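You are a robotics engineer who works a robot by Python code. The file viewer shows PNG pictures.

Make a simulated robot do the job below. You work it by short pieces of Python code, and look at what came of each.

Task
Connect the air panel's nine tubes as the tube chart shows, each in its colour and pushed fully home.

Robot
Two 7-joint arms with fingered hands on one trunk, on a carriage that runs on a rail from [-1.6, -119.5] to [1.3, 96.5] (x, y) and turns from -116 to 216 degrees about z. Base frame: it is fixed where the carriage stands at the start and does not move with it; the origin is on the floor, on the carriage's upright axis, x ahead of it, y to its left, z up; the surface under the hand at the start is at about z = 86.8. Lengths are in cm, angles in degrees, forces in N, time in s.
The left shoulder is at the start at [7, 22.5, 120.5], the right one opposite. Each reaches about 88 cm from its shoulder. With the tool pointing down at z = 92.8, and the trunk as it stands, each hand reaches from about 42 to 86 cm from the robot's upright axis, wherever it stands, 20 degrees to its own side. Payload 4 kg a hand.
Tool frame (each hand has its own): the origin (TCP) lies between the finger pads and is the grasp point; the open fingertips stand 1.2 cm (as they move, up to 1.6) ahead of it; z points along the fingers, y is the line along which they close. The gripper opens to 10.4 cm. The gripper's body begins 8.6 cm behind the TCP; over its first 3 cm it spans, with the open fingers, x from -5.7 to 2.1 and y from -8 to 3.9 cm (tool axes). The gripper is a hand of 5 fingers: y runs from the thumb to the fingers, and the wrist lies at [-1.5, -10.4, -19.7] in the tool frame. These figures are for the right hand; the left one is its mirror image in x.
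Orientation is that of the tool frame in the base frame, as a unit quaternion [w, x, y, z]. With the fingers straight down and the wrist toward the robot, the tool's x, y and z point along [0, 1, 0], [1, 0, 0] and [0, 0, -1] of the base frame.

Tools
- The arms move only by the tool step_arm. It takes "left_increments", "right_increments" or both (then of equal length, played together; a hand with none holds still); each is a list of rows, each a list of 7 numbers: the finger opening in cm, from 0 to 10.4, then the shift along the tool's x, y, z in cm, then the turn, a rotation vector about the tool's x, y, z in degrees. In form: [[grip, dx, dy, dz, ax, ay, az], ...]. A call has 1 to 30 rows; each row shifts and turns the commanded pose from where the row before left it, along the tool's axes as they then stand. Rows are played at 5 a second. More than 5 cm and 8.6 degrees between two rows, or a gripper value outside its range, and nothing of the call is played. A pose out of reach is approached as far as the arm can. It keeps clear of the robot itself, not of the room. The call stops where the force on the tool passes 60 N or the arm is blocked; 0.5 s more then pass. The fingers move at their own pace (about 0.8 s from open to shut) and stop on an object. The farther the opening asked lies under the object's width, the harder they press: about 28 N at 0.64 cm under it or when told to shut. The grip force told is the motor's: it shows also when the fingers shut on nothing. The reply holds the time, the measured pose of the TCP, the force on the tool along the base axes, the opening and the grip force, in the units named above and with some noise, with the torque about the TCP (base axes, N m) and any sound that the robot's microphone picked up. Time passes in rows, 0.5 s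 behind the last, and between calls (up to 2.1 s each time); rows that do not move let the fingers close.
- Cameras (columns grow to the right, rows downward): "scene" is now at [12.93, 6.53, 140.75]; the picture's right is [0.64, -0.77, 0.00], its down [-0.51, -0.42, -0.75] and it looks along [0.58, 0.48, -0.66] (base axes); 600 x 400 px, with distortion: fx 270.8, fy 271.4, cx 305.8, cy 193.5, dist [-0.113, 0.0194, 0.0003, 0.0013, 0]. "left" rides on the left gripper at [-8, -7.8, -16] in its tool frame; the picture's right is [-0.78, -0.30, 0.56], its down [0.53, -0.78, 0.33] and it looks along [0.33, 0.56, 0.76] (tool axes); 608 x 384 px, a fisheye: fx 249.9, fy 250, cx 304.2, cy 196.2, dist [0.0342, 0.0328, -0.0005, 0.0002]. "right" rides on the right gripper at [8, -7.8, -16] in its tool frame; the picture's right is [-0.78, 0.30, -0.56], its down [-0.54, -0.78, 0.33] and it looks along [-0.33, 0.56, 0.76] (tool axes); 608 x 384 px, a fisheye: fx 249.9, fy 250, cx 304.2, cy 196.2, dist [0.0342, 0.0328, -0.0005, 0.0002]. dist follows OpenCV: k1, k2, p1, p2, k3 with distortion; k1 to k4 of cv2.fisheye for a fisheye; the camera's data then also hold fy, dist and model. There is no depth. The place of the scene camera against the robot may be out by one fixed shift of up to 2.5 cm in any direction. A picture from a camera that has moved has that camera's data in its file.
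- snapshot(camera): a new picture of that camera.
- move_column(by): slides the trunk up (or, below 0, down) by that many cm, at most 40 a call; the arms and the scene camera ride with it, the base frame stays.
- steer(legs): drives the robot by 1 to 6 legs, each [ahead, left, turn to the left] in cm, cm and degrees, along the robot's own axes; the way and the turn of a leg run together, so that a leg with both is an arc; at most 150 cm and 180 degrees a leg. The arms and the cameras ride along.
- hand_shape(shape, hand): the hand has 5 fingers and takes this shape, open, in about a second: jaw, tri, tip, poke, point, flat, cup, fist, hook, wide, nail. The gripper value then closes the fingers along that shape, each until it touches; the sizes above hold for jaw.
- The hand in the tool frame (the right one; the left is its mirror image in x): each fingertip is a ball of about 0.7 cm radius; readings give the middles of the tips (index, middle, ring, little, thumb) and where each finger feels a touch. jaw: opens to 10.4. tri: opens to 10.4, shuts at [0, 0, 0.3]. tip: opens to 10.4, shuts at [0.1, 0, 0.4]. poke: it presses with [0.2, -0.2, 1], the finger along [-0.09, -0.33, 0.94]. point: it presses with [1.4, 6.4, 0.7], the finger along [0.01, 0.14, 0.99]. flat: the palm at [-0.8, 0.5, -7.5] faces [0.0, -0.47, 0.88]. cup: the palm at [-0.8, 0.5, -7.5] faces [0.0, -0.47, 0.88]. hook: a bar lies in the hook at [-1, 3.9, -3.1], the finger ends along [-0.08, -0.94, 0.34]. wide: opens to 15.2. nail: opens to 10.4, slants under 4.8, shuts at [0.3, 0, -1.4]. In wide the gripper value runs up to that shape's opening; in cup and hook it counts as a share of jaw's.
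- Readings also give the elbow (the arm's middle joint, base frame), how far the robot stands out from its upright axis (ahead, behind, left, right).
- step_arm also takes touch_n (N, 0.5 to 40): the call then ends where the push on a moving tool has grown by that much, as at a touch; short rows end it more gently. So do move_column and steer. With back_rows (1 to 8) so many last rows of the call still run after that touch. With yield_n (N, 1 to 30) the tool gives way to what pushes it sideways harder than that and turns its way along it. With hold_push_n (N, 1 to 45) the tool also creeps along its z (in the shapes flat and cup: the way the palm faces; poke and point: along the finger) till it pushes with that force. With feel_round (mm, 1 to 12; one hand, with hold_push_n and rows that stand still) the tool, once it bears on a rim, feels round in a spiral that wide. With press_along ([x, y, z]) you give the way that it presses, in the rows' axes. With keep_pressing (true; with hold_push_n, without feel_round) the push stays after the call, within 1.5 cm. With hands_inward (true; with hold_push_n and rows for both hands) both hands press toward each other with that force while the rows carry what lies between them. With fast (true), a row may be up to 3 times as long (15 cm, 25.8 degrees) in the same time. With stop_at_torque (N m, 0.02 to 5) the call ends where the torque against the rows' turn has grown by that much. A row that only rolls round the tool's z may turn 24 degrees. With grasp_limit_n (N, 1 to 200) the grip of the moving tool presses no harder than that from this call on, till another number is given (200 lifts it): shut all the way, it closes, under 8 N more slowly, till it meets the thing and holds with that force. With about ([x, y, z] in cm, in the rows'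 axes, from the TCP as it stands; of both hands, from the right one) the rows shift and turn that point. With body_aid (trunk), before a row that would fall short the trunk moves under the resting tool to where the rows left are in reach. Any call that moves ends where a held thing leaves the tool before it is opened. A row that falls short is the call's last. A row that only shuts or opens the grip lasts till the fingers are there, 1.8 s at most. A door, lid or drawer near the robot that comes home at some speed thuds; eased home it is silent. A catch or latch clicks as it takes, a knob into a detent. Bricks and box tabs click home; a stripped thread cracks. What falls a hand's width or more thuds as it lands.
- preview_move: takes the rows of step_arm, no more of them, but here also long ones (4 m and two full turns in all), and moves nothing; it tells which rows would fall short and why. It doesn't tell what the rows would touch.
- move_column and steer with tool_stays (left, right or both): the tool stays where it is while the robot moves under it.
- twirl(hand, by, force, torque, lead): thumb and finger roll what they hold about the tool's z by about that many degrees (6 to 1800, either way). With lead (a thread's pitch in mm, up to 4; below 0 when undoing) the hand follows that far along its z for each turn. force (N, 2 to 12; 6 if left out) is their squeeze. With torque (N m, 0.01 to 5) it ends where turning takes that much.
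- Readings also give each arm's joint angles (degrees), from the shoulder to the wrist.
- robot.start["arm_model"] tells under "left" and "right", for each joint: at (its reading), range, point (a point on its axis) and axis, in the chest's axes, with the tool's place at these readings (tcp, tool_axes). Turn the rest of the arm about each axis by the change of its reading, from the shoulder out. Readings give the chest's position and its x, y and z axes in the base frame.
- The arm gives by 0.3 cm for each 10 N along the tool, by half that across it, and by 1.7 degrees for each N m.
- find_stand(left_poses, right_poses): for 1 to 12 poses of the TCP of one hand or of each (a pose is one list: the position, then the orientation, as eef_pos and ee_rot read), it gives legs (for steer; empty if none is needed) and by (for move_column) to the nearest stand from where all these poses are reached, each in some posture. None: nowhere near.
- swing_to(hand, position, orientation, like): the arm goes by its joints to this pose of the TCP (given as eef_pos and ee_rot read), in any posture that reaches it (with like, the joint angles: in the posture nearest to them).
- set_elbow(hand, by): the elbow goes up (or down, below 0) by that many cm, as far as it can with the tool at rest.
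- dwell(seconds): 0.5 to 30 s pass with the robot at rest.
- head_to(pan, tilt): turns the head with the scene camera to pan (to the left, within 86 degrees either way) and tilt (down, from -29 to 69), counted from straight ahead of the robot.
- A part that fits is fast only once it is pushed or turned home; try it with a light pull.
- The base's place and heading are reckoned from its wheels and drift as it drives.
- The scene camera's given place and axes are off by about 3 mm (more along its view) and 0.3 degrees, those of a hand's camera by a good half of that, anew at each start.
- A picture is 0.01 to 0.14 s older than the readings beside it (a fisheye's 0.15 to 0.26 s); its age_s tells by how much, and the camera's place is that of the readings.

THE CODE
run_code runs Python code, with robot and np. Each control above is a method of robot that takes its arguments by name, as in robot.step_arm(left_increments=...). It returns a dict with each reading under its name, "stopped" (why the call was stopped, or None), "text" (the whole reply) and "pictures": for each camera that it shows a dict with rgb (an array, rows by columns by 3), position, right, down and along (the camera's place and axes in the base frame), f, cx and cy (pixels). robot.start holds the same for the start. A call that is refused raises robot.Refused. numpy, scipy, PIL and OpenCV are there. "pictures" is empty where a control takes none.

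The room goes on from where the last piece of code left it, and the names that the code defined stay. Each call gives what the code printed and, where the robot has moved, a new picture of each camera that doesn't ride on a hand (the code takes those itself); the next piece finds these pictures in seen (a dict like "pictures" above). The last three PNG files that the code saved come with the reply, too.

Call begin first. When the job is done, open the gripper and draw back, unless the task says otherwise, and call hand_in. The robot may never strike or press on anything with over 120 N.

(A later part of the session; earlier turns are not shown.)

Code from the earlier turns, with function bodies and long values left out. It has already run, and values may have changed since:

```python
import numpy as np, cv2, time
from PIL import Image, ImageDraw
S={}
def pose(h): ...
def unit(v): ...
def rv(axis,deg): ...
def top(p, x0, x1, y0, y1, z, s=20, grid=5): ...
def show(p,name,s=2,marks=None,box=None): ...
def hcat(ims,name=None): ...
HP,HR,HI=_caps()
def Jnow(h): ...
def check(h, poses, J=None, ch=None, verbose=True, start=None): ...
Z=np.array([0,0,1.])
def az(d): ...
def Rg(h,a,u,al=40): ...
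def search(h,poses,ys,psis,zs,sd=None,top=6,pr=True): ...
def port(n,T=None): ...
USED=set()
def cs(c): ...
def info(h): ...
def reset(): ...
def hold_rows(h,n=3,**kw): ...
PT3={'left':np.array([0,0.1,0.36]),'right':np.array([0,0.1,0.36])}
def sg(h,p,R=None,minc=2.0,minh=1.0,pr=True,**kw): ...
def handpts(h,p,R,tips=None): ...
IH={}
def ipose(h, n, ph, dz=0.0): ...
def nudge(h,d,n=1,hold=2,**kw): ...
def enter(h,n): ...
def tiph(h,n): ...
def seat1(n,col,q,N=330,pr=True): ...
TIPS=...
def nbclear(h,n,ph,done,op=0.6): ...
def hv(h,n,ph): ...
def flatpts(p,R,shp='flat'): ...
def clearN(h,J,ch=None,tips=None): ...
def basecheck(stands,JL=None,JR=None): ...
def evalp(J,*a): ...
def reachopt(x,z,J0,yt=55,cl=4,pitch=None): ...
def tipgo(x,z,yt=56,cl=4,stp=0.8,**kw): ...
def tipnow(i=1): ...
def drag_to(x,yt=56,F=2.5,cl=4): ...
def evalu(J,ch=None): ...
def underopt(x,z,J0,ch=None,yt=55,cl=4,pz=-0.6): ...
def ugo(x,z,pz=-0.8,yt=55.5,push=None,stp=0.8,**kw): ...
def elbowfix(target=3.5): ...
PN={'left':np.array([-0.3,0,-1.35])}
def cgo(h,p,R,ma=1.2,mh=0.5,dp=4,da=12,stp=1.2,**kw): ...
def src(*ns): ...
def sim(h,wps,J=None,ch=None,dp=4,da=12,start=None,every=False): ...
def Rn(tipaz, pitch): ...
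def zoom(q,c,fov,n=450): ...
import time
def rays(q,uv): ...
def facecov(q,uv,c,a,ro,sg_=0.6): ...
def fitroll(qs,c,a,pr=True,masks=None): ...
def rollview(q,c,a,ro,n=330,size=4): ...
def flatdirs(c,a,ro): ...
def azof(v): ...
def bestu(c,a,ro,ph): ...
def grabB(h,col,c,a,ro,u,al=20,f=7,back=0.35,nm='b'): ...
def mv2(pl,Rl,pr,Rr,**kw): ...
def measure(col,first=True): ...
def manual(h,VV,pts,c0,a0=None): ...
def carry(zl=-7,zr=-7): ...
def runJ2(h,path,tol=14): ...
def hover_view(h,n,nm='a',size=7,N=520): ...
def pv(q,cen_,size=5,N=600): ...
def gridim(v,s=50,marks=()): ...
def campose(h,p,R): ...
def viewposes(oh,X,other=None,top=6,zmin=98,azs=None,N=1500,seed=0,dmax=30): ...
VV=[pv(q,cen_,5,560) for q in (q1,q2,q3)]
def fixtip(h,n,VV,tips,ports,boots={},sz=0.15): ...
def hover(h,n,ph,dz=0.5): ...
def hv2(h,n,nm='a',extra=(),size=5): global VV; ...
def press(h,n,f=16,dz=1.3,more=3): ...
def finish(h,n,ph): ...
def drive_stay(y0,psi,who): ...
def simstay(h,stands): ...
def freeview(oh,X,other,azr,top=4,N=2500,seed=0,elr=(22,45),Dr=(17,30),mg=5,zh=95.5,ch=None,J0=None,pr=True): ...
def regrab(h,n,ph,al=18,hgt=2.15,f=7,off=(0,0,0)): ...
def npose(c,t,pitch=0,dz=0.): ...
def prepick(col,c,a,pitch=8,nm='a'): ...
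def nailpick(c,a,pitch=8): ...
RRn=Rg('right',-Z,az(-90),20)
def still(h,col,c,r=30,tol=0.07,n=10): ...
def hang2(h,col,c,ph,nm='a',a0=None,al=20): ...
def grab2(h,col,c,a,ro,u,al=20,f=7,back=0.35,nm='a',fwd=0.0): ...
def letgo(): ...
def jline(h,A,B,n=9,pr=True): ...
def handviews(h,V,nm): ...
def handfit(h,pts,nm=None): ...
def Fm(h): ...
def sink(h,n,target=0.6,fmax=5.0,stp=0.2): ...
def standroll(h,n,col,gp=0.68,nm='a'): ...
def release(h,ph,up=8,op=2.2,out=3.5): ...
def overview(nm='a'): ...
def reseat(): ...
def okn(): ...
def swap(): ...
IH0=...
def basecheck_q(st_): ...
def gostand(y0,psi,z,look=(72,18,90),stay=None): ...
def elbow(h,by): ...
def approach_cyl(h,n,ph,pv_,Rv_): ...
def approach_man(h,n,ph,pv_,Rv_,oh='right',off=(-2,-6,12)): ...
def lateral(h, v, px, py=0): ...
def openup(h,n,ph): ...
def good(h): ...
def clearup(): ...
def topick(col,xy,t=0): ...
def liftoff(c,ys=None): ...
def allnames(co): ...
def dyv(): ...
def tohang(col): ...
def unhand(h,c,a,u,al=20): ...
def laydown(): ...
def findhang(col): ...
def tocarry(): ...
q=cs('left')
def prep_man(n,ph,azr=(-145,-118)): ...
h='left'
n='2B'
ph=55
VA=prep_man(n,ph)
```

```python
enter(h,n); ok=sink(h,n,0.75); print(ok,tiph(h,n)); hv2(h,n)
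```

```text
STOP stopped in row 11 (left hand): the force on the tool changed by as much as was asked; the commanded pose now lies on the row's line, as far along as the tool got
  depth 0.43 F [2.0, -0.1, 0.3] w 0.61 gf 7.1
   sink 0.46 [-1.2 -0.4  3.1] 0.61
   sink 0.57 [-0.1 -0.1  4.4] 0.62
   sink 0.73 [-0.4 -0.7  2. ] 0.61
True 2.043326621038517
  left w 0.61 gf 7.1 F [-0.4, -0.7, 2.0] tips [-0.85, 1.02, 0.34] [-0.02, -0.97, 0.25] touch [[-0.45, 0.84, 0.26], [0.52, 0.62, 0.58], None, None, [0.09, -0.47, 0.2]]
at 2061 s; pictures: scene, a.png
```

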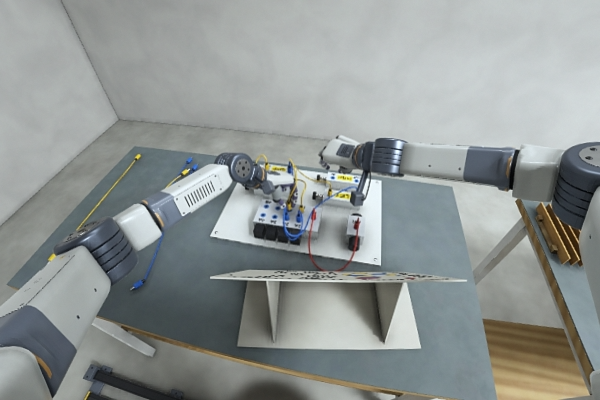

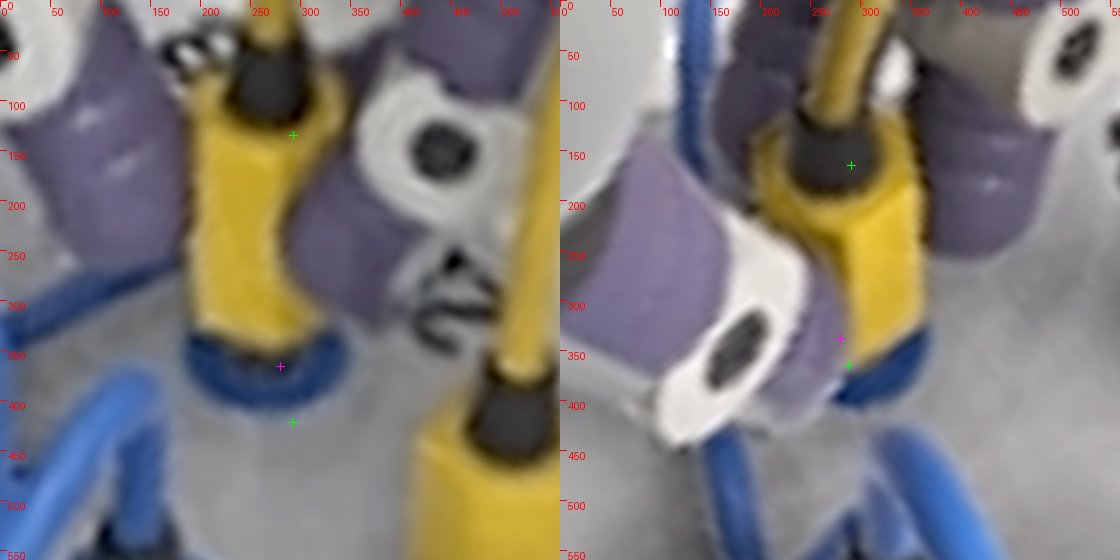

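```python
sink(h,n,1.05,5.0); openup(h,n,ph); standroll(h,n,'yellow'); IH['left']=(np.array([0.1,0.1,0.9]),unit([0.31,0,0.95]),0.)
print([ (f,np.round(nbclear('left',n,f,['1A','1B','2A','P'],op=0.9),1).tolist()) for f in (15,25,35,45,55,65,75,85,95)])
```

```text
sink 0.77 [ 1.  -0.6  5.5] 0.62
   view 0 n 213 best 30.0 contrast 2.26
  off [ 0.12 -0.03  0.07] flats toward [30, 90]
   view 0 n 165 best 27.0 contrast 1.63
  off [0.05 0.08 0.1 ] flats toward [33, 93]
[(15, [0.1, 0.1]), (25, [0.2, 0.4]), (35, [0.4, 0.8]), (45, [0.6, 1.2]), (55, [0.7, 1.4]), (65, [0.3, 1.0]), (75, [0.0, 0.5]), (85, [-0.3, -0.0]), (95, [-0.4, -0.5])]
at 2066 s; pictures: scene, a.png
```

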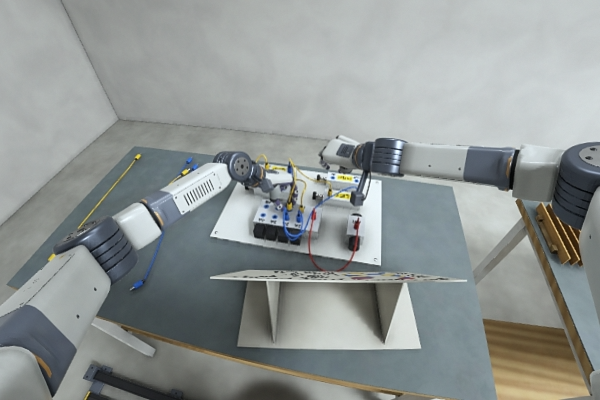

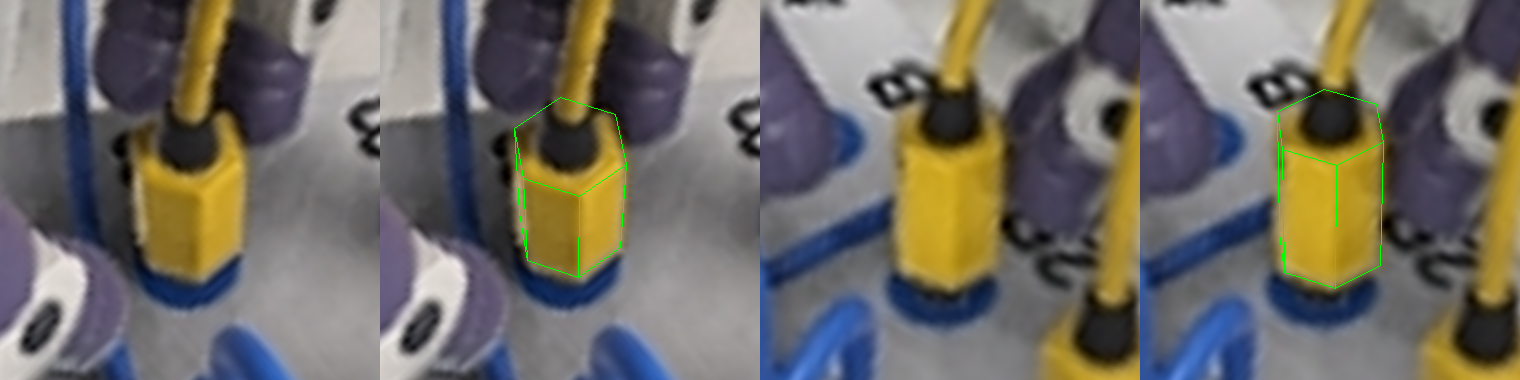

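```python
ph=36; check(h,[ipose(h,n,ph,-1.4)]); regrab(h,n,ph,hgt=2.35,off=[0.06,-0.03,0]); t=S['left_touch']; ok=False
if t[0] and t[1] and t[4]: ok=press(h,n,f=18,dz=1.3); print(ok); info(h)
hv2(h,n)
```

```text
[64.7 21.9 92.7] err 0.0 marg 21 arm 5.3 chart hand 0.6 manif [ 65.   6. -63.  23. 101. -67. -57.]
  left w 0.36 gf 4.9 F [0.8, -0.7, 0.4] tips [-1.02, 0.87, 0.46] [0.02, -1.27, 0.29] touch [[-0.72, 0.53, 0.44], [0.55, 0.35, 0.77], None, None, [-0.23, -0.73, 0.34]]
  shove: tips 2.14 -> 1.71 F [-3.0, 2.6, 12.3] w 0.29 gf 17.9
SOUND: heard: snap
  more: tips 1.38 F [-3.4, 3.5, 13.4] w 0.29
True
  left w 0.29 gf 17.8 F [-3.4, 3.5, 13.4] tips [-1.2, 1.03, 0.51] [0.22, -0.75, 0.07] touch [[-0.93, 0.71, 0.34], None, None, None, [0.12, -0.33, 0.2]]
  left w 0.29 gf 17.8 F [-3.4, 3.5, 13.4] tips [-1.2, 1.03, 0.51] [0.22, -0.75, 0.07] touch [[-0.93, 0.71, 0.34], None, None, None, [0.12, -0.33, 0.2]]
at 2072 s; pictures: scene, a.png
```

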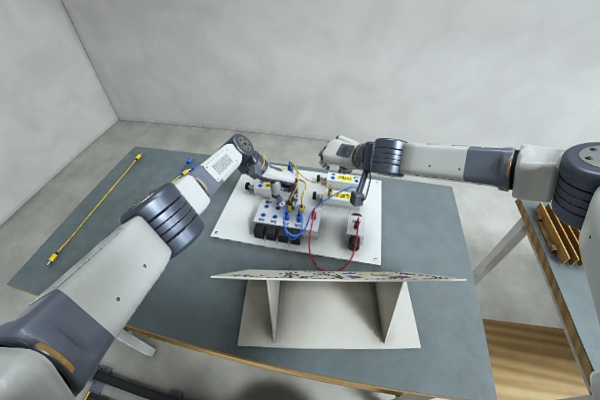

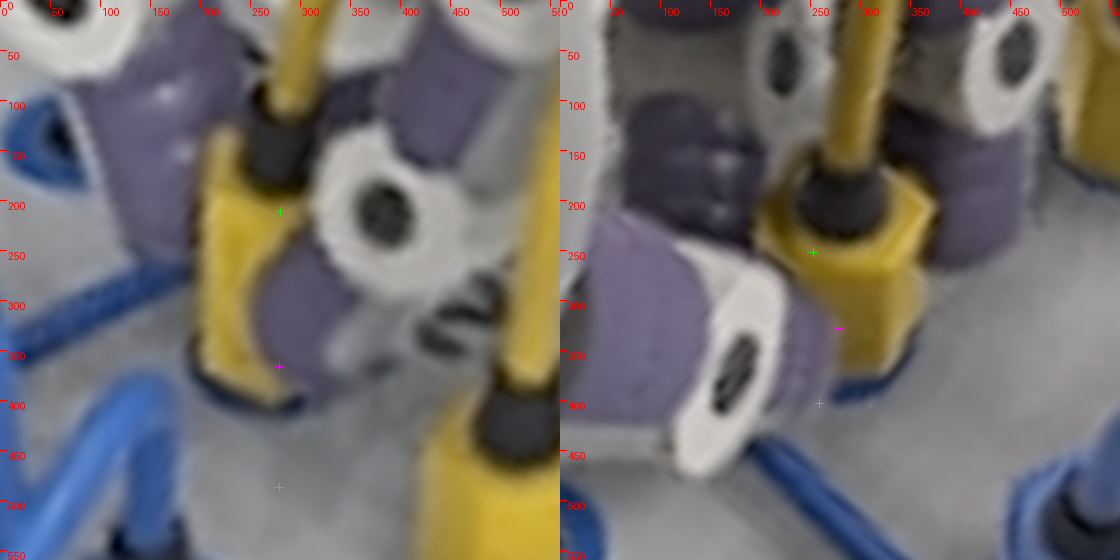

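```python
def bottom(h,n,k=2,f=15):
    hold_rows(h,1,grasp_limit_n=f)
    for i in range(k):
        if tiph(h,n)<1.1 or Fm(h)[2]>19: break
        F=Fm(h); lat=np.clip(F[:2]/40,-0.08,0.08); r=nudge(h,[lat[0],lat[1],-0.18],hold=2); print('  bottom',S[h+'_ft_force'],round(tiph(h,n),2))
def letoff(h,n,ph):
    nudge(h,[0,0,min(0.45,max(Fm(h)[2],0)/40)],hold=0); hold_rows(h,1,grasp_limit_n=7); release(h,ph); USED.add(n)
bottom(h,n); hv2(h,n,'b'); letoff(h,n,ph)
q=cs('right'); hcat([seat1(k,cc,q,N=400) for k,cc in (('2B','yellow'),('1B','yellow'),('2A','blue'),('1A','blue'))],'a')
```

```text
bottom [-1.9, 3.1, 12.8] 1.25
  bottom [-3.6, 2.3, 15.0] 1.19
  left w 0.1 gf 14.9 F [-3.6, 2.3, 15.0] tips [-1.03, 1.08, 0.53] [0.17, -0.74, 0.19] touch [[-0.78, 0.86, 0.39], None, None, None, [0.04, -0.36, 0.16]]
  off by [-0.19 -0.13 -0.71] 0.1 [66.6, 4.5, -60.4, 18.3, 99.5, -69.2, -59.3]
  off by [-1.12 -1.09 -1.42] 0.2 [70.2, -0.3, -58.3, 6.3, 99.5, -71.4, -65.5]
Traceback (most recent call last):
  File "code280", line 9, in <module>
    bottom(h,n); hv2(h,n,'b'); letoff(h,n,ph)
                               ~~~~~~^^^^^^^^
  File "code280", line 8, in letoff
    nudge(h,[0,0,min(0.45,max(Fm(h)[2],0)/40)],hold=0); hold_rows(h,1,grasp_limit_n=7); release(h,ph); USED.add(n)
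                                                                                        ~~~~~~~^^^^^^
  File "code225", line 4, in release
    go(h,p+1.6*Z+0.5*az(ph),R,stp=0.5,touch_n=6); go(h,p+3.2*Z+2.6*az(ph),R,stp=0.8,touch_n=6); go(h,p+up*Z+out*az(ph),R,stp=1,touch_n=6,hold=1)
                                                  ~~^^^^^^^^^^^^^^^^^^^^^^^^^^^^^^^^^^^^^^^^^^
Stop: fell short
at 2082 s; pictures: scene, b.png
```

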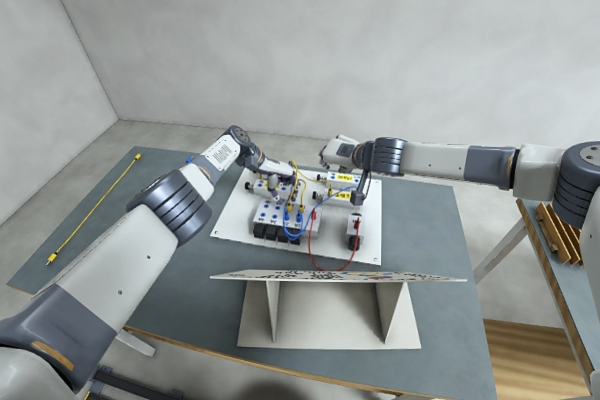

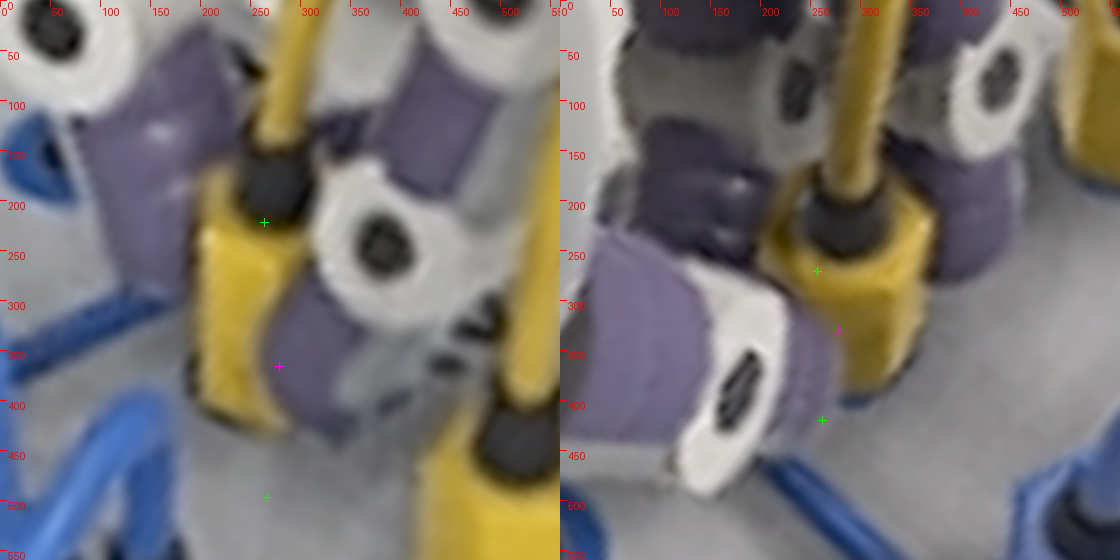

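```python
USED.add(n); reset(); p,R=pose(h); print(p-port(n),Jnow(h))
R1=rv(Z,12)@R; sg(h,p+[0,0.6,3.0],R1,stp=0.7,touch_n=6,minh=0.2); sg(h,p+[0.5,3.5,8],rv(Z,25)@R,stp=1,touch_n=6); info(h)
q=cs('right'); hcat([seat1(k,cc,q,N=400) for k,cc in (('2B','yellow'),('1B','yellow'),('2A','blue'),('1A','blue'))],'b')
clearup()
```

```text
[1.23 0.98 3.48] [ 70.2  -0.3 -58.4   6.4  99.5 -71.4 -65.4]
  left at [65.6 23.3 97.2] arm clr 9.6 chart marg 40 [ 64.  17. -61.  44.  94. -62. -34.]
  left at [ 65.9  26.2 102.1] arm clr 13.9 chart marg 48 [ 65.  25. -62.  59.  87. -58. -12.]
  left w 2.18 gf 0.1 F [0.0, -0.8, 0.6] tips [-0.87, 1.79, 0.41] [0.03, -1.86, 0.3] touch None
  seat 2B gap 0.22 err 0.077 elev 46
  seat 1B gap 0.22 err 0.074 elev 50
  seat 2A gap 0.14 err 0.171 elev 48
  seat 1A gap 0.14 err 0.167 elev 53
  left at [ 65.7  35.9 112.1] arm clr 20.4 chart marg 54 [ 70.  39. -60.  71.  83. -61.  11.]
  right at [ 67.9  -0.1 112.9] arm clr 20.1 chart marg 36 [ 103.   43. -111.   92. -106.   44. -116.]
at 2098 s; pictures: scene, b.png, a.png
```

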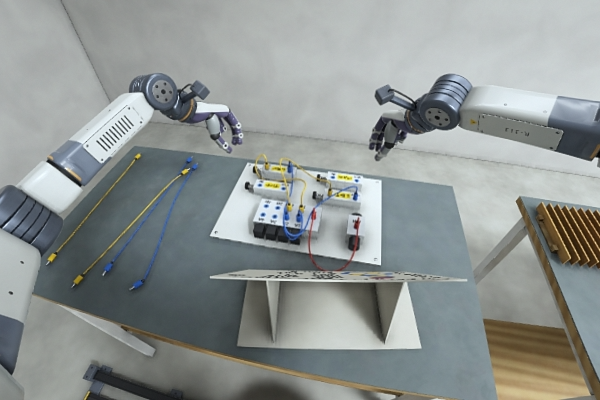

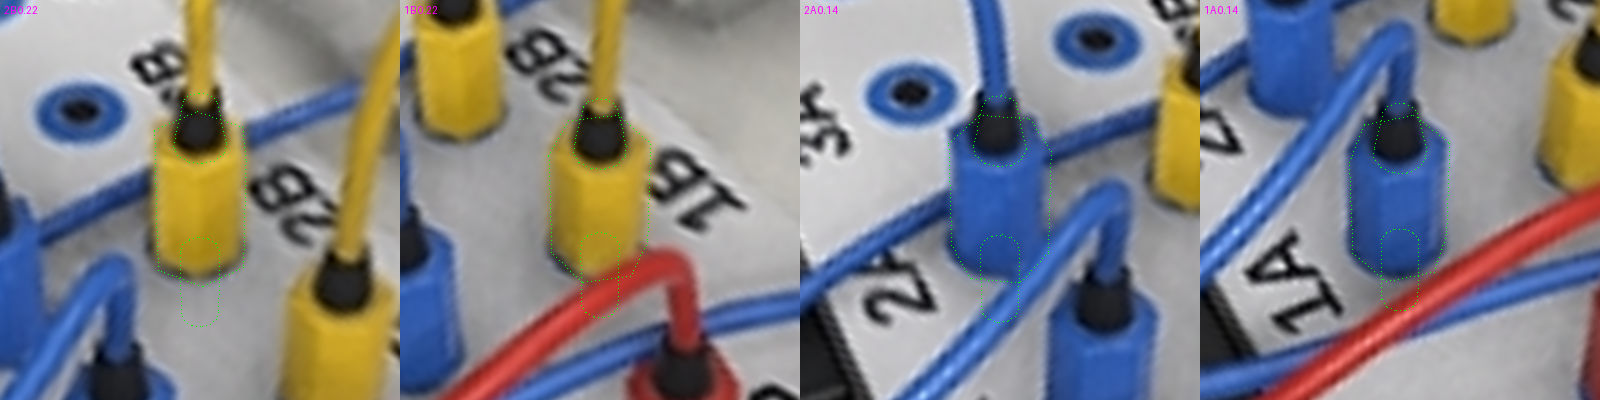

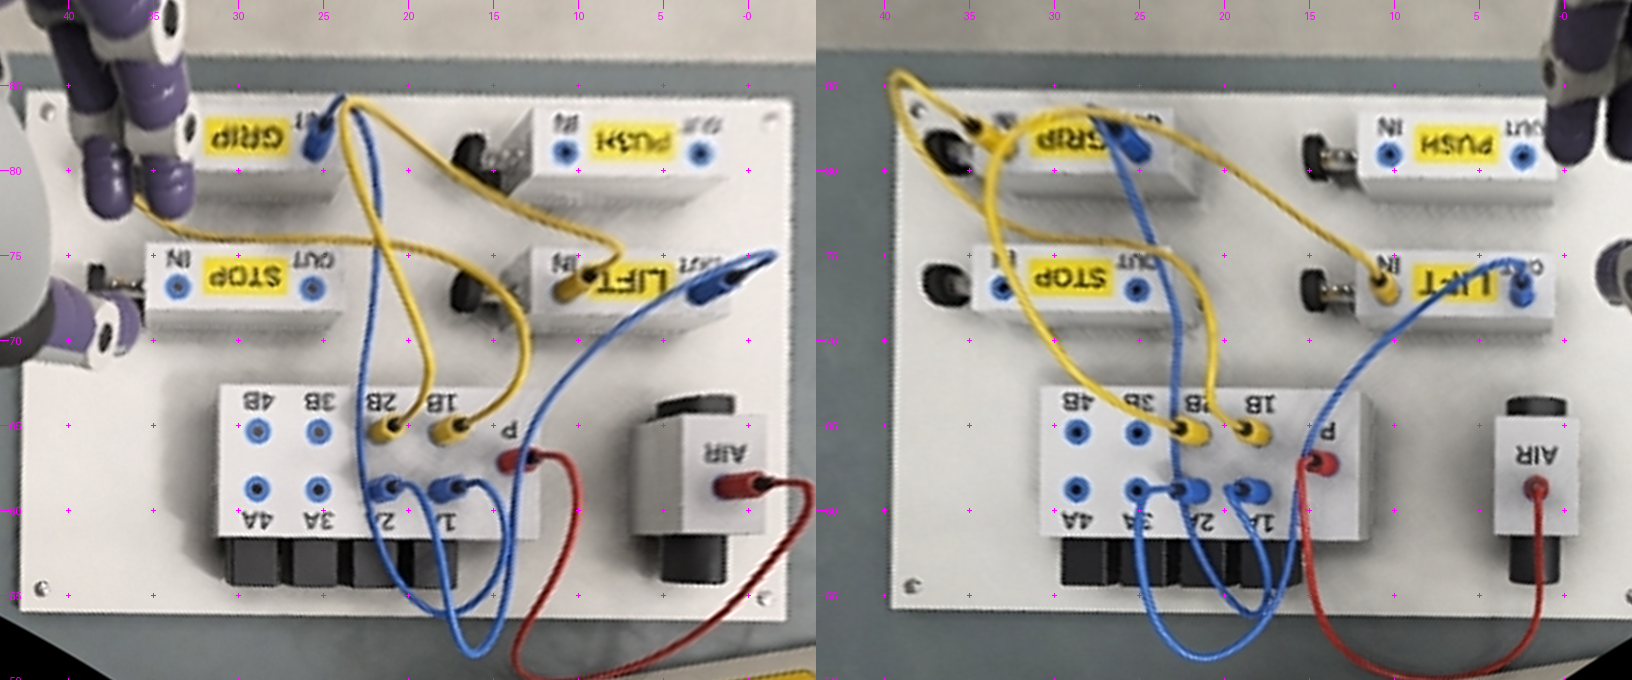

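```python
IH.update(IH0); t0=time.time()
for phR in (150,170,190):
    print(phR); search('right',hv('right','STOPOUT',phR),range(40,96,8),range(-20,40,10),(126,132),sd=[[70,20,-80,70,-140,70,-20.],[60,30,-60,70,40,-70,150.]],top=4)
print(time.time()-t0)
```

```text
150
   (88, 30, 126) marg 22 clr 18.6 [  82.   80.  -80.   40. -136.   91.  -65.] [  61.   69.  -86.   24. -119.   71.  -57.]
   (80, 20, 132) marg 21 clr 16.9 [  86.   64.  -98.   48. -126.   93.  -48.] [  66.   49.  -98.   23. -118.   74.  -46.]
   (80, 30, 132) marg 21 clr 16.9 [  73.   81.  -82.   56. -129.   94.  -48.] [  57.   67.  -88.   38. -119.   75.  -41.]
   (88, 30, 126) marg 21 clr 18.3 [ 54.  77. -35.  40.  26. -94. 110.] [ 45.  66. -37.  24.  29. -76. 117.]
170
   (88, 30, 132) marg 35 clr 18.6 [  60.   90.  -75.   56. -127.   71.  -67.] [  47.   75.  -85.   37. -118.   52.  -59.]
   (88, 30, 132) marg 35 clr 18.3 [ 38.  90. -53.  56.  53. -71. 113.] [ 32.  74. -59.  37.  52. -56. 118.]
   (88, 30, 126) marg 37 clr 15.2 [ 42.  92. -47.  58.  51. -78. 107.] [ 33.  82. -57.  48.  53. -62. 118.]
   (80, 30, 132) marg 34 clr 12.4 [ 40.  90. -53.  70.  50. -81. 123.] [ 32.  77. -60.  56.  47. -67. 132.]
190
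   (88, 30, 132) marg 45 clr 17.3 [ 38.  99. -64.  63.  63. -51. 102.] [ 31.  83. -74.  47.  60. -36. 113.]
   (80, 30, 132) marg 44 clr 13.2 [ 40. 100. -62.  78.  55. -61. 114.] [ 33.  85. -72.  65.  47. -48. 128.]
   (88, 10, 126) marg 42 clr 8.9 [ 73.  65. -61.  55.  39. -73.  86.] [ 59.  59. -64.  44.  38. -56.  96.]
   (88, 20, 126) marg 45 clr 9.8 [ 58.  83. -53.  62.  46. -70.  89.] [ 45.  76. -61.  53.  46. -53. 102.]
0.4187355041503906
at 2098 s; pictures: none, as the robot has not moved
```

```python
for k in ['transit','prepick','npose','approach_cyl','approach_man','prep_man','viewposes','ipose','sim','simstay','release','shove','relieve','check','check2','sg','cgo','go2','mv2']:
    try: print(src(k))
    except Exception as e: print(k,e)
overview()
```

```text
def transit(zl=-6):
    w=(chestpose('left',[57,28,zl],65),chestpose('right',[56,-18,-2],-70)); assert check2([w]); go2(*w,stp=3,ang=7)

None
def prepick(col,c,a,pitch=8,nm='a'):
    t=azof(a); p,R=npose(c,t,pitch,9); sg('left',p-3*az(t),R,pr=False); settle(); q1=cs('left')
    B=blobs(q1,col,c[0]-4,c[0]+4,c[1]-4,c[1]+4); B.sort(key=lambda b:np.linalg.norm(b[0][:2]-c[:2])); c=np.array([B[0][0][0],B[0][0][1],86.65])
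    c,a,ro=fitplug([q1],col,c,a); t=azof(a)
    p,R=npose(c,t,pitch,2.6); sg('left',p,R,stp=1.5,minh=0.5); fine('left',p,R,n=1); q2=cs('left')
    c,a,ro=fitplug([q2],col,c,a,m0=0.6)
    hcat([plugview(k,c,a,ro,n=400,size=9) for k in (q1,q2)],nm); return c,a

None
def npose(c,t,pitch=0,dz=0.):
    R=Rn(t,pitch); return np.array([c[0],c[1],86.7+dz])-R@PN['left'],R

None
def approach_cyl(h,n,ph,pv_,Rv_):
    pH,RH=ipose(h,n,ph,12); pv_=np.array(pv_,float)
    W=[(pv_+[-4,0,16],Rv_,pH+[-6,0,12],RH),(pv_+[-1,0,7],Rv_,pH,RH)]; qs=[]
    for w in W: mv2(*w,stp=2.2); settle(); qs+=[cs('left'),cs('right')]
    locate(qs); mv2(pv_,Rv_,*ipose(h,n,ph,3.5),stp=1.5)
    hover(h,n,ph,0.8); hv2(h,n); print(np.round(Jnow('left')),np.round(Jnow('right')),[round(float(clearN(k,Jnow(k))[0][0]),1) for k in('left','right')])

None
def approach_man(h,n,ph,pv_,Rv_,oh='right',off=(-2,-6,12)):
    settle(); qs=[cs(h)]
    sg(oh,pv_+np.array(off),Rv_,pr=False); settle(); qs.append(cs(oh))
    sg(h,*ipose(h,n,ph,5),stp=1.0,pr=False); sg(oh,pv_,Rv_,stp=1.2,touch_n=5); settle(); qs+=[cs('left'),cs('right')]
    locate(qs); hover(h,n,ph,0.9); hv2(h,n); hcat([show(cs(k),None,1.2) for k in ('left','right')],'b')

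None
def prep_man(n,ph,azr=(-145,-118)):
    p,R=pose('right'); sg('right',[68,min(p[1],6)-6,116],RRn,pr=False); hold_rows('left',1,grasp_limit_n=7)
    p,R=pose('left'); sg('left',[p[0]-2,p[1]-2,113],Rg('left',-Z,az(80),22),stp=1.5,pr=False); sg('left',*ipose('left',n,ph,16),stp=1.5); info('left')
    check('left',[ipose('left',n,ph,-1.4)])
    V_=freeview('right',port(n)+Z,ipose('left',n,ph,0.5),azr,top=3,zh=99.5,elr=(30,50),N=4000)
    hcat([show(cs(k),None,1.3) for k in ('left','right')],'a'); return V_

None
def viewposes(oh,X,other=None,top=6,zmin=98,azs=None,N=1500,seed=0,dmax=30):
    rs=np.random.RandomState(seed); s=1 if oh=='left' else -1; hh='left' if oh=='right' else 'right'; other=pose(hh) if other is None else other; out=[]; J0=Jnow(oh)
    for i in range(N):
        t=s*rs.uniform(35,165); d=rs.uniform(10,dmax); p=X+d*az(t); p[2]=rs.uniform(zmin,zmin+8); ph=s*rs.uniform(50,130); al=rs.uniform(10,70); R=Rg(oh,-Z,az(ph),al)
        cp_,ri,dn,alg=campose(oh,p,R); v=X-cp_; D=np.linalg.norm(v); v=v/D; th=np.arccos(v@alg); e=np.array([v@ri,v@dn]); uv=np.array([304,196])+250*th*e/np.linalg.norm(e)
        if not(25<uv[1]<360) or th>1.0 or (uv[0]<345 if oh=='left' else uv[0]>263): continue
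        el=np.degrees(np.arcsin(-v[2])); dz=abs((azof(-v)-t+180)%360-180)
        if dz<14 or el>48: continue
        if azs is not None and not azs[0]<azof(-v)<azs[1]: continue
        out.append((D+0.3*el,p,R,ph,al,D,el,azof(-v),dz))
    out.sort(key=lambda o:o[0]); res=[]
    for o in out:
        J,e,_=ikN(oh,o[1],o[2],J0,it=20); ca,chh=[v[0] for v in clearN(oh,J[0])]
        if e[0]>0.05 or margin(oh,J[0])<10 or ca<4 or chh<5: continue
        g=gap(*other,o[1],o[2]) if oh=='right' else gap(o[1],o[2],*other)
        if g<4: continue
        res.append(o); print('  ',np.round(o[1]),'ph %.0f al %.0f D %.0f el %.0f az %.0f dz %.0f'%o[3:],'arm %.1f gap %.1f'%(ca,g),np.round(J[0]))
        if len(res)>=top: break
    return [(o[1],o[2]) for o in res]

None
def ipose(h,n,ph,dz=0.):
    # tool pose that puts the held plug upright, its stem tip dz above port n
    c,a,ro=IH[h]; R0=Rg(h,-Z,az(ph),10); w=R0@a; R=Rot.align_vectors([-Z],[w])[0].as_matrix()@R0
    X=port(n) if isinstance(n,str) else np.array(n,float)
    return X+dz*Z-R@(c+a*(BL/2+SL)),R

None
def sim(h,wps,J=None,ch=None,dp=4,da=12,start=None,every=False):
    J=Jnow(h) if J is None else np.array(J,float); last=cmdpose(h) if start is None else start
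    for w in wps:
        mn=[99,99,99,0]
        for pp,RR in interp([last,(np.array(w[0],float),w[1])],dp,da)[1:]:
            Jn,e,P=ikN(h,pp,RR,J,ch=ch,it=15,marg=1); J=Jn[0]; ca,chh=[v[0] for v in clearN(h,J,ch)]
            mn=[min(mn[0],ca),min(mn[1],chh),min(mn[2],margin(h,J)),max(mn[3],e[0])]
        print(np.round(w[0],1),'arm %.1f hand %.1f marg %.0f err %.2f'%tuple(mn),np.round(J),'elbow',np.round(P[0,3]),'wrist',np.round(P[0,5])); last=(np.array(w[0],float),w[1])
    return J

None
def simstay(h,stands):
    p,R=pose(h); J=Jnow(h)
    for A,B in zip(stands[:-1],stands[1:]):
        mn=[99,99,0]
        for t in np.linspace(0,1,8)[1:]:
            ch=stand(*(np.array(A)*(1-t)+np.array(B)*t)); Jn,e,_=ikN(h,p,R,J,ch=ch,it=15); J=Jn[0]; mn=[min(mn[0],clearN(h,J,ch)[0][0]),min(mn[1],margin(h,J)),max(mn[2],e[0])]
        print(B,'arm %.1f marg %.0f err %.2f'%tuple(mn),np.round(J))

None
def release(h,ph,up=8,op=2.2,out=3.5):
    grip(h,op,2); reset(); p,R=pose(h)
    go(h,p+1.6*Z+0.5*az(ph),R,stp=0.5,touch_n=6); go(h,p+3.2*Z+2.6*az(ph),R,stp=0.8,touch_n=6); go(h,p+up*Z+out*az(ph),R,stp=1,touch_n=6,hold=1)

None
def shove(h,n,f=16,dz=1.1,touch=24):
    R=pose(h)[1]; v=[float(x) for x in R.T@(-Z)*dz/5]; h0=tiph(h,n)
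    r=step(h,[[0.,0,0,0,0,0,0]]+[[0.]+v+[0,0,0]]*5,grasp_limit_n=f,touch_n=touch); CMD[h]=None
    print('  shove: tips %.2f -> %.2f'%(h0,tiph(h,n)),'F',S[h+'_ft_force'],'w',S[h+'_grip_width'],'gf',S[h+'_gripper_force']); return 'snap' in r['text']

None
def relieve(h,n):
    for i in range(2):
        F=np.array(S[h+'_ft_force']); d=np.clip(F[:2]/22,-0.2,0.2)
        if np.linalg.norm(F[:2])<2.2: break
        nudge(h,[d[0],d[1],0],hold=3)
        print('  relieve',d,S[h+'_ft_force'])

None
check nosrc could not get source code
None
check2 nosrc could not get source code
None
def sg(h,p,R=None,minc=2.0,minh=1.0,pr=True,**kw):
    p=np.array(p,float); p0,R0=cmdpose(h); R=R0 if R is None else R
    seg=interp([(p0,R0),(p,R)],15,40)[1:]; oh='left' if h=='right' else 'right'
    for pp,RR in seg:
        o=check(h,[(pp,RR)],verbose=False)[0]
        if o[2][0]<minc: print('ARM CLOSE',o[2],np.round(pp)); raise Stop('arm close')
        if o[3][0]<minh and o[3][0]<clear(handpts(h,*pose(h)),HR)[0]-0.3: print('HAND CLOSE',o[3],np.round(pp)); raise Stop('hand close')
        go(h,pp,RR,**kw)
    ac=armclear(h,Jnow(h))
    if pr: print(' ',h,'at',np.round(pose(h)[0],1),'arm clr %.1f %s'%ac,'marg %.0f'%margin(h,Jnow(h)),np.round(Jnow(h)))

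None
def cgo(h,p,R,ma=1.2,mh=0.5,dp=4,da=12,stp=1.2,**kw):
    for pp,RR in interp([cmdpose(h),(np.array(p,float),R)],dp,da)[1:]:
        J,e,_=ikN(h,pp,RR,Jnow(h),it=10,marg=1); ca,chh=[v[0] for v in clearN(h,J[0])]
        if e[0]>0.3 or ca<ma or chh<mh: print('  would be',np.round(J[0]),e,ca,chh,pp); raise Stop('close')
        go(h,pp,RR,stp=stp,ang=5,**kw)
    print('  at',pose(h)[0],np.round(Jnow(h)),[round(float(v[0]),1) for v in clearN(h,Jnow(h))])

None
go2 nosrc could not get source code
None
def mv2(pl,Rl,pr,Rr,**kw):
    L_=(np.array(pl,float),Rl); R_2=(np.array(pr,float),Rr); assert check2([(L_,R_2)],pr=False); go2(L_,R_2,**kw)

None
at 2098 s; pictures: a.png
```

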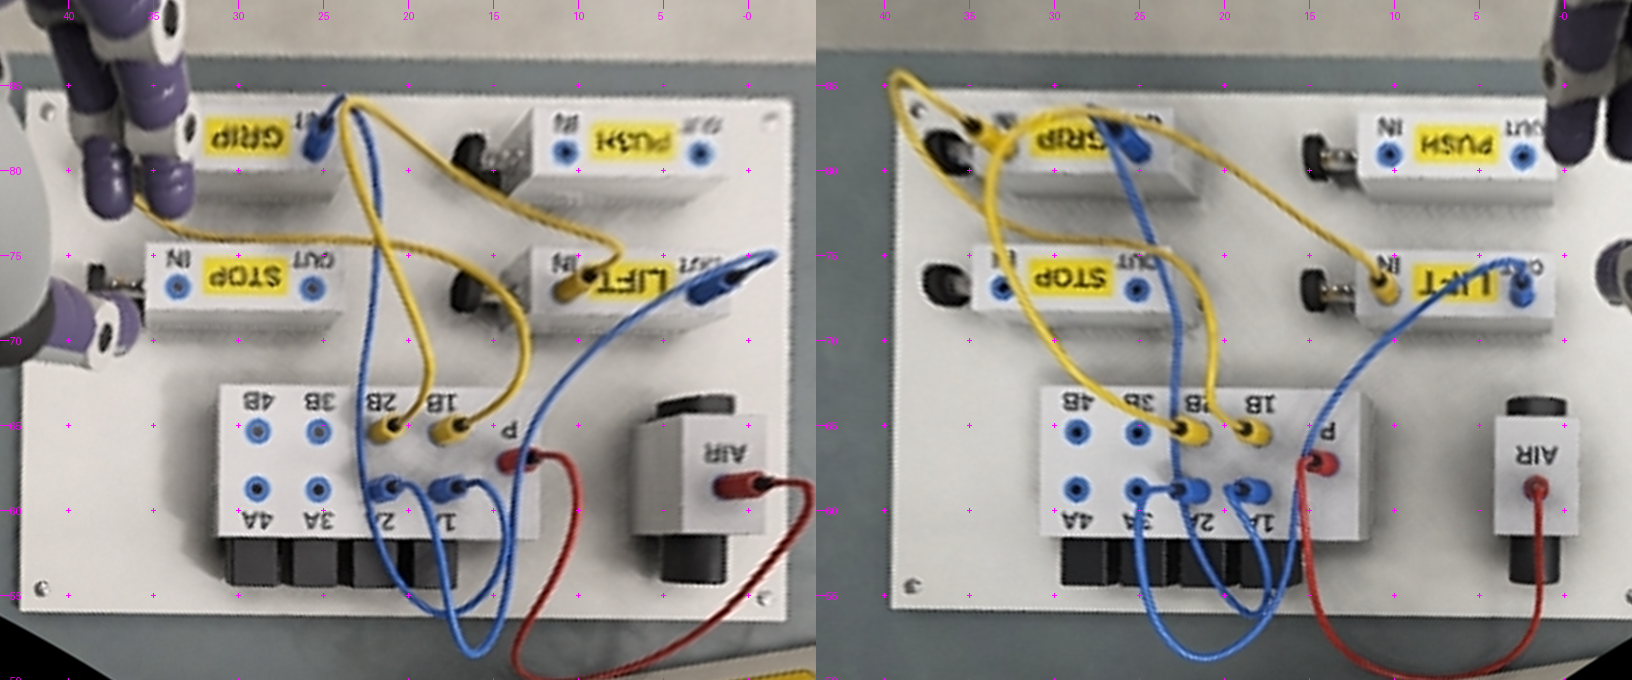

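```python
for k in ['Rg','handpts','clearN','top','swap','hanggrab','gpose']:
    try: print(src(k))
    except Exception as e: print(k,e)
print(IH0,PT3,TIPS,HR[:60])
ql=cs('left'); qr=cs('right')
def foot(cases,q=qr,nm='a'):
    ims=[]
    for h,n_,ph_ in cases:
        IH[h]=IH0[h]; p,R=ipose(h,n_,ph_,-1.4); P=handpts(h,p,R)
        im=top(q,50,90,-4,50,91,s=11); im=im if isinstance(im,Image.Image) else Image.fromarray(im); d=ImageDraw.Draw(im)
        for X,r in sorted(zip(P,HR),key=lambda t:-t[0][2]):
            u,v_=(50-X[1])*11,(90-X[0])*11; zz=X[2]-r; col=(255,0,0) if zz<93 else (255,160,0) if zz<96 else (0,200,0) if zz<101 else (0,0,255)
            d.ellipse([u-r*11,v_-r*11,u+r*11,v_+r*11],outline=col)
        ims.append(im)
    hcat(ims,nm)
foot([('right','STOPOUT',-85),('right','STOPOUT',-60),('right','STOPIN',-85)])
```

```text
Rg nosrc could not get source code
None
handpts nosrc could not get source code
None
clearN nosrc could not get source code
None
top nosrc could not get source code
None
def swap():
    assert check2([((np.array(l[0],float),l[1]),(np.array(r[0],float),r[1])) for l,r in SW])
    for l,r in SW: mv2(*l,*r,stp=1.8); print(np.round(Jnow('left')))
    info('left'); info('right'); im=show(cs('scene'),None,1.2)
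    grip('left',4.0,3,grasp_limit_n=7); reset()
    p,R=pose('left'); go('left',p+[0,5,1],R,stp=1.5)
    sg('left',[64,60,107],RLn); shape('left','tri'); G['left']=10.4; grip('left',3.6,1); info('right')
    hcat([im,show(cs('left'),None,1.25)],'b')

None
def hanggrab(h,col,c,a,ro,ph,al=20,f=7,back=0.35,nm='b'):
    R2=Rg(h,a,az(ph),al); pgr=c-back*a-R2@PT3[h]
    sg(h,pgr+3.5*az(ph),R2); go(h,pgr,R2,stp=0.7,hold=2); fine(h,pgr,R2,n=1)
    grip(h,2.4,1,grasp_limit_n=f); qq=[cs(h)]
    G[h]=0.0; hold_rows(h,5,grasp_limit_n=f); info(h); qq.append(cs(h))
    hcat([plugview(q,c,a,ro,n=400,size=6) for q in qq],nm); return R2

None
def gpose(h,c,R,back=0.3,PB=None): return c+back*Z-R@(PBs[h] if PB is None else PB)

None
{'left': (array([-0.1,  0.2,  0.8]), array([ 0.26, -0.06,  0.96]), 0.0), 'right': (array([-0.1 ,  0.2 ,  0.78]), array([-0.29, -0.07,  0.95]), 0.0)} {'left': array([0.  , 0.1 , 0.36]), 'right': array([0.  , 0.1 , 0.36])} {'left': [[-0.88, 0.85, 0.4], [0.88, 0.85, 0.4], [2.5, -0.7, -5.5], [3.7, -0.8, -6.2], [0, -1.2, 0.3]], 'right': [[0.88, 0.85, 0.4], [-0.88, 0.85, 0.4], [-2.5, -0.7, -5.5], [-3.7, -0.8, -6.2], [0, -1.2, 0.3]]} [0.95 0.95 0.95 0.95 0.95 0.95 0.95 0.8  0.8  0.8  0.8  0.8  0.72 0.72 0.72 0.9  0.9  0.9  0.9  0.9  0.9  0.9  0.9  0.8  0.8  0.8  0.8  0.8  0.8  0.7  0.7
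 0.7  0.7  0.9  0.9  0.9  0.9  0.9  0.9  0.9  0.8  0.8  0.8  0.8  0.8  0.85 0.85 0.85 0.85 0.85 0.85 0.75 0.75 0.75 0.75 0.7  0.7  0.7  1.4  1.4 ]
at 2098 s; pictures: a.png
```

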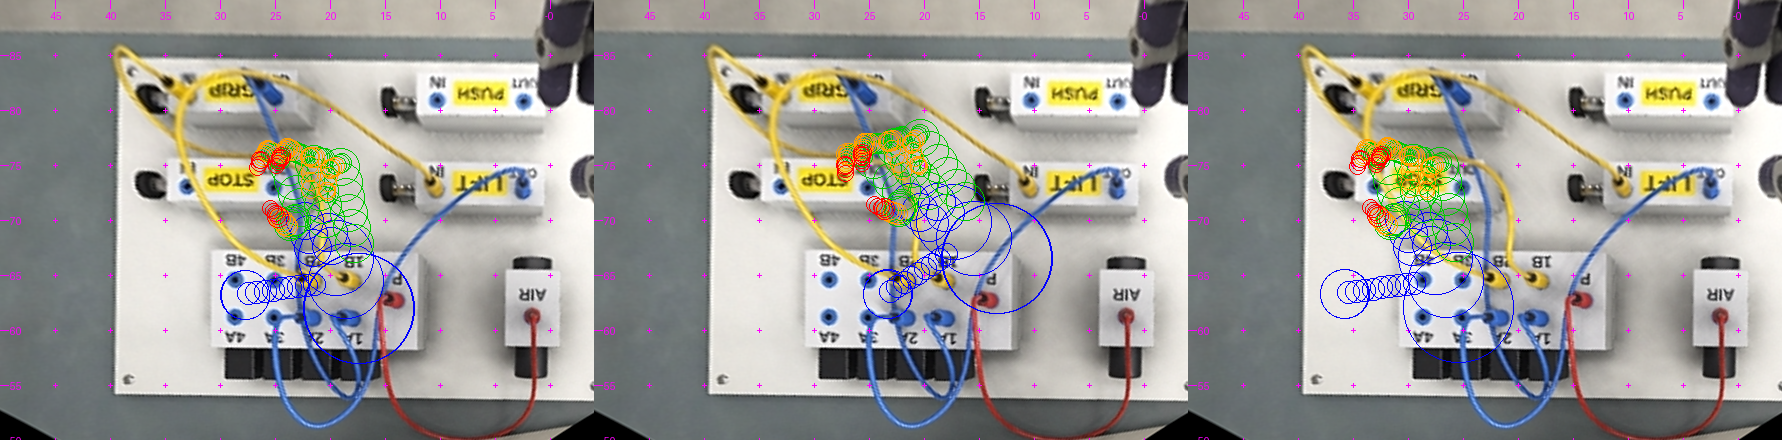

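```python
c,a=topick('blue',(85.3,66.8),0); print(c,azof(a))
q=cs('left'); hcat([top(q,70,92,54,78,86.6,s=28)],'b')
```

```text
gap 28.9 dist 46 | l err 0.0 m 35 arm 22.0 hand 23.7 [ 81  60 -54  97  90 -80  13] | r err 0.0 m 26 arm 22.3 hand 24.0 [ 121   53 -101  102  -80   63 -146]
  base clr 13.0
base [  0.76  47.37 -41.4 ] chest [0.72, 47.32, 133.07]
plug [85.18 66.86 86.65] a [ 0.99 -0.1   0.  ] az -5.5 el 0.0 roll 0 rms 0.086 dil [0.4]
  left at [85.2 67.  87.8] arm clr 16.3 table marg 34 [ 58.  56. -71.  43.  47. -81. 123.]
plug [85.22 66.86 86.65] a [ 0.99 -0.1  -0.  ] az -5.6 el -0.0 roll 0 rms 0.144 dil [0.26]
[85.22 66.86 86.65] -5.56466791657939
at 2123 s; pictures: scene, a.png, b.png
```

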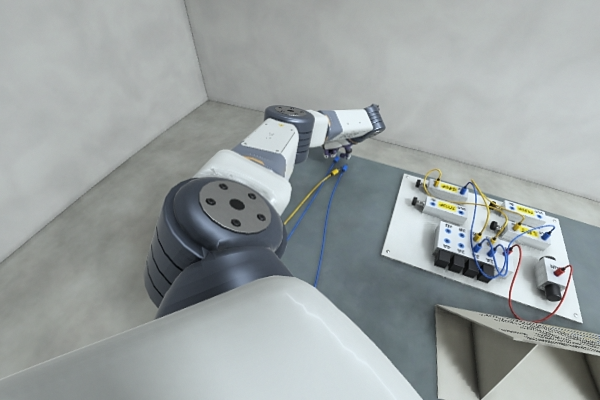

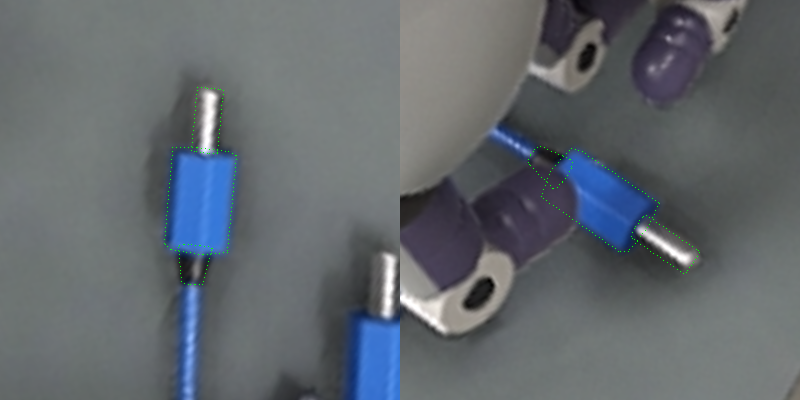

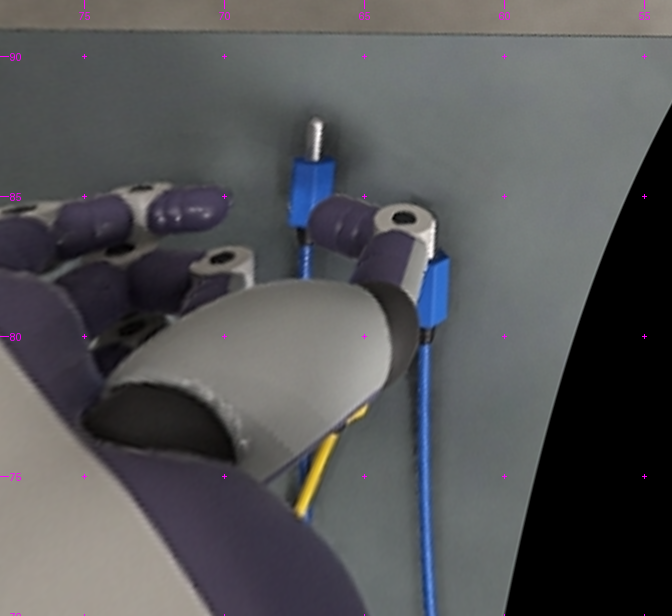

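```python
im=nailpick(c,a); okn()
x,y=c[:2]; cgo('left',[x-3,y-2,93],Rn(-22,25),dp=10,da=25,stp=1.0); okn()
hcat([im,show(cs('left'),None,1.2),zoom(cs('scene'),[74,66,88],40,460)],'a')
```

```text
STOP stopped in row 8 (left hand): the force on the tool changed by as much as was asked; the commanded pose now lies on the row's line, as far along as the tool got
  down z 0.24485716794409318 [0.1, 0.0, 2.1]
  left w 0.87 gf 4.9 F [-0.9, -1.0, 2.2] tips [-0.43, 1.14, -1.28] [-0.35, -1.38, -1.51] touch [[-0.38, 0.58, -1.19], None, None, None, [-0.15, -0.77, -1.17]]
  left w 0.65 gf 4.8 F [0.0, 0.1, -0.7] tips [-0.29, 0.9, -1.36] [-0.35, -1.38, -1.51] touch [[-0.11, 0.39, -0.84], None, None, None, [-0.23, -0.88, -0.92]]
  left w 0.64 gf 3.6 F [-0.2, -0.3, -0.2] tips [-0.4, 1.01, -1.34] [-0.35, -1.38, -1.51] touch [[-0.17, 0.35, -0.91], None, None, None, [-0.28, -0.91, -0.94]]
  at [82.29 64.97 92.78] [ 48.  77. -70.  84.  37. -72. 140.] [19.1, 7.2]
  left w 0.71 gf 3.6 F [0.9, 0.6, -0.3] tips [-0.29, 0.96, -1.26] [-0.35, -1.38, -1.51] touch [[-0.13, 0.55, -0.94], None, None, None, [-0.1, -0.86, -1.04]]
at 2134 s; pictures: scene, a.png
```

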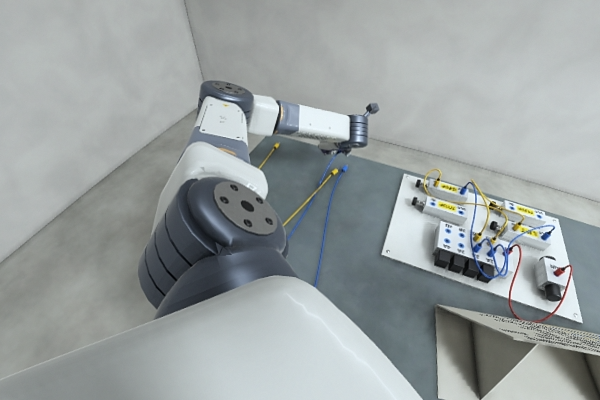

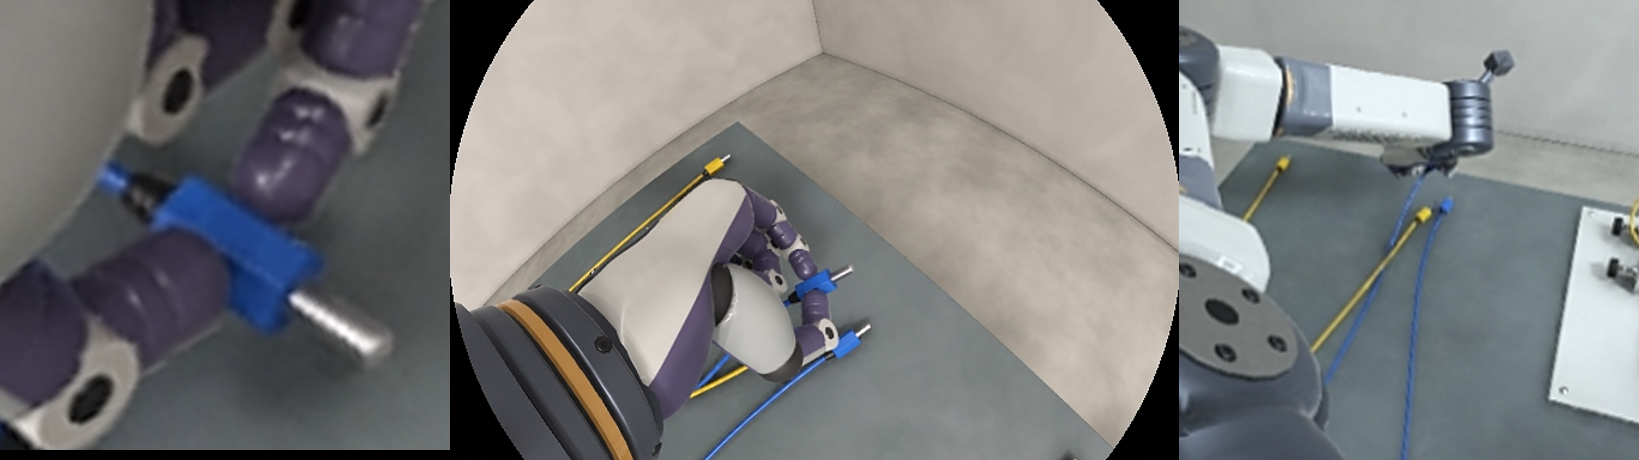

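```python
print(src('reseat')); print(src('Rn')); print(PN)
q=cs('left'); p,R=pose('left'); hcat([zoom(q,p+R@PN['left'],16,500),zoom(cs('scene'),[70,66,87],25,500)],'a')
```

```text
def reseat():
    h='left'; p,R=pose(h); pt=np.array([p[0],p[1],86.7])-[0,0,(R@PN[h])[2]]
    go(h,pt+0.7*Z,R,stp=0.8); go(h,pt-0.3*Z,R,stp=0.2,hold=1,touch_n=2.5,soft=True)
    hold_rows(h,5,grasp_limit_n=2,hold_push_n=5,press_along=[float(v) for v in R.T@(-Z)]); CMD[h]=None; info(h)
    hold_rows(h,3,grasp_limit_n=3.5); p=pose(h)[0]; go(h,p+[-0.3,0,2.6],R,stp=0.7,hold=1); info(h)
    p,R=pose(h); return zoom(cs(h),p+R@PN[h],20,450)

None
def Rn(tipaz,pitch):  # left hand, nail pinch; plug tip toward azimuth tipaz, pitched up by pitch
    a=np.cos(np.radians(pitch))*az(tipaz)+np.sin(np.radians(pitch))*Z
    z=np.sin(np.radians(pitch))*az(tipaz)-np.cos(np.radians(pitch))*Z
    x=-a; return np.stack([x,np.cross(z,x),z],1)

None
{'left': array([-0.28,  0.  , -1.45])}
at 2134 s; pictures: a.png
```

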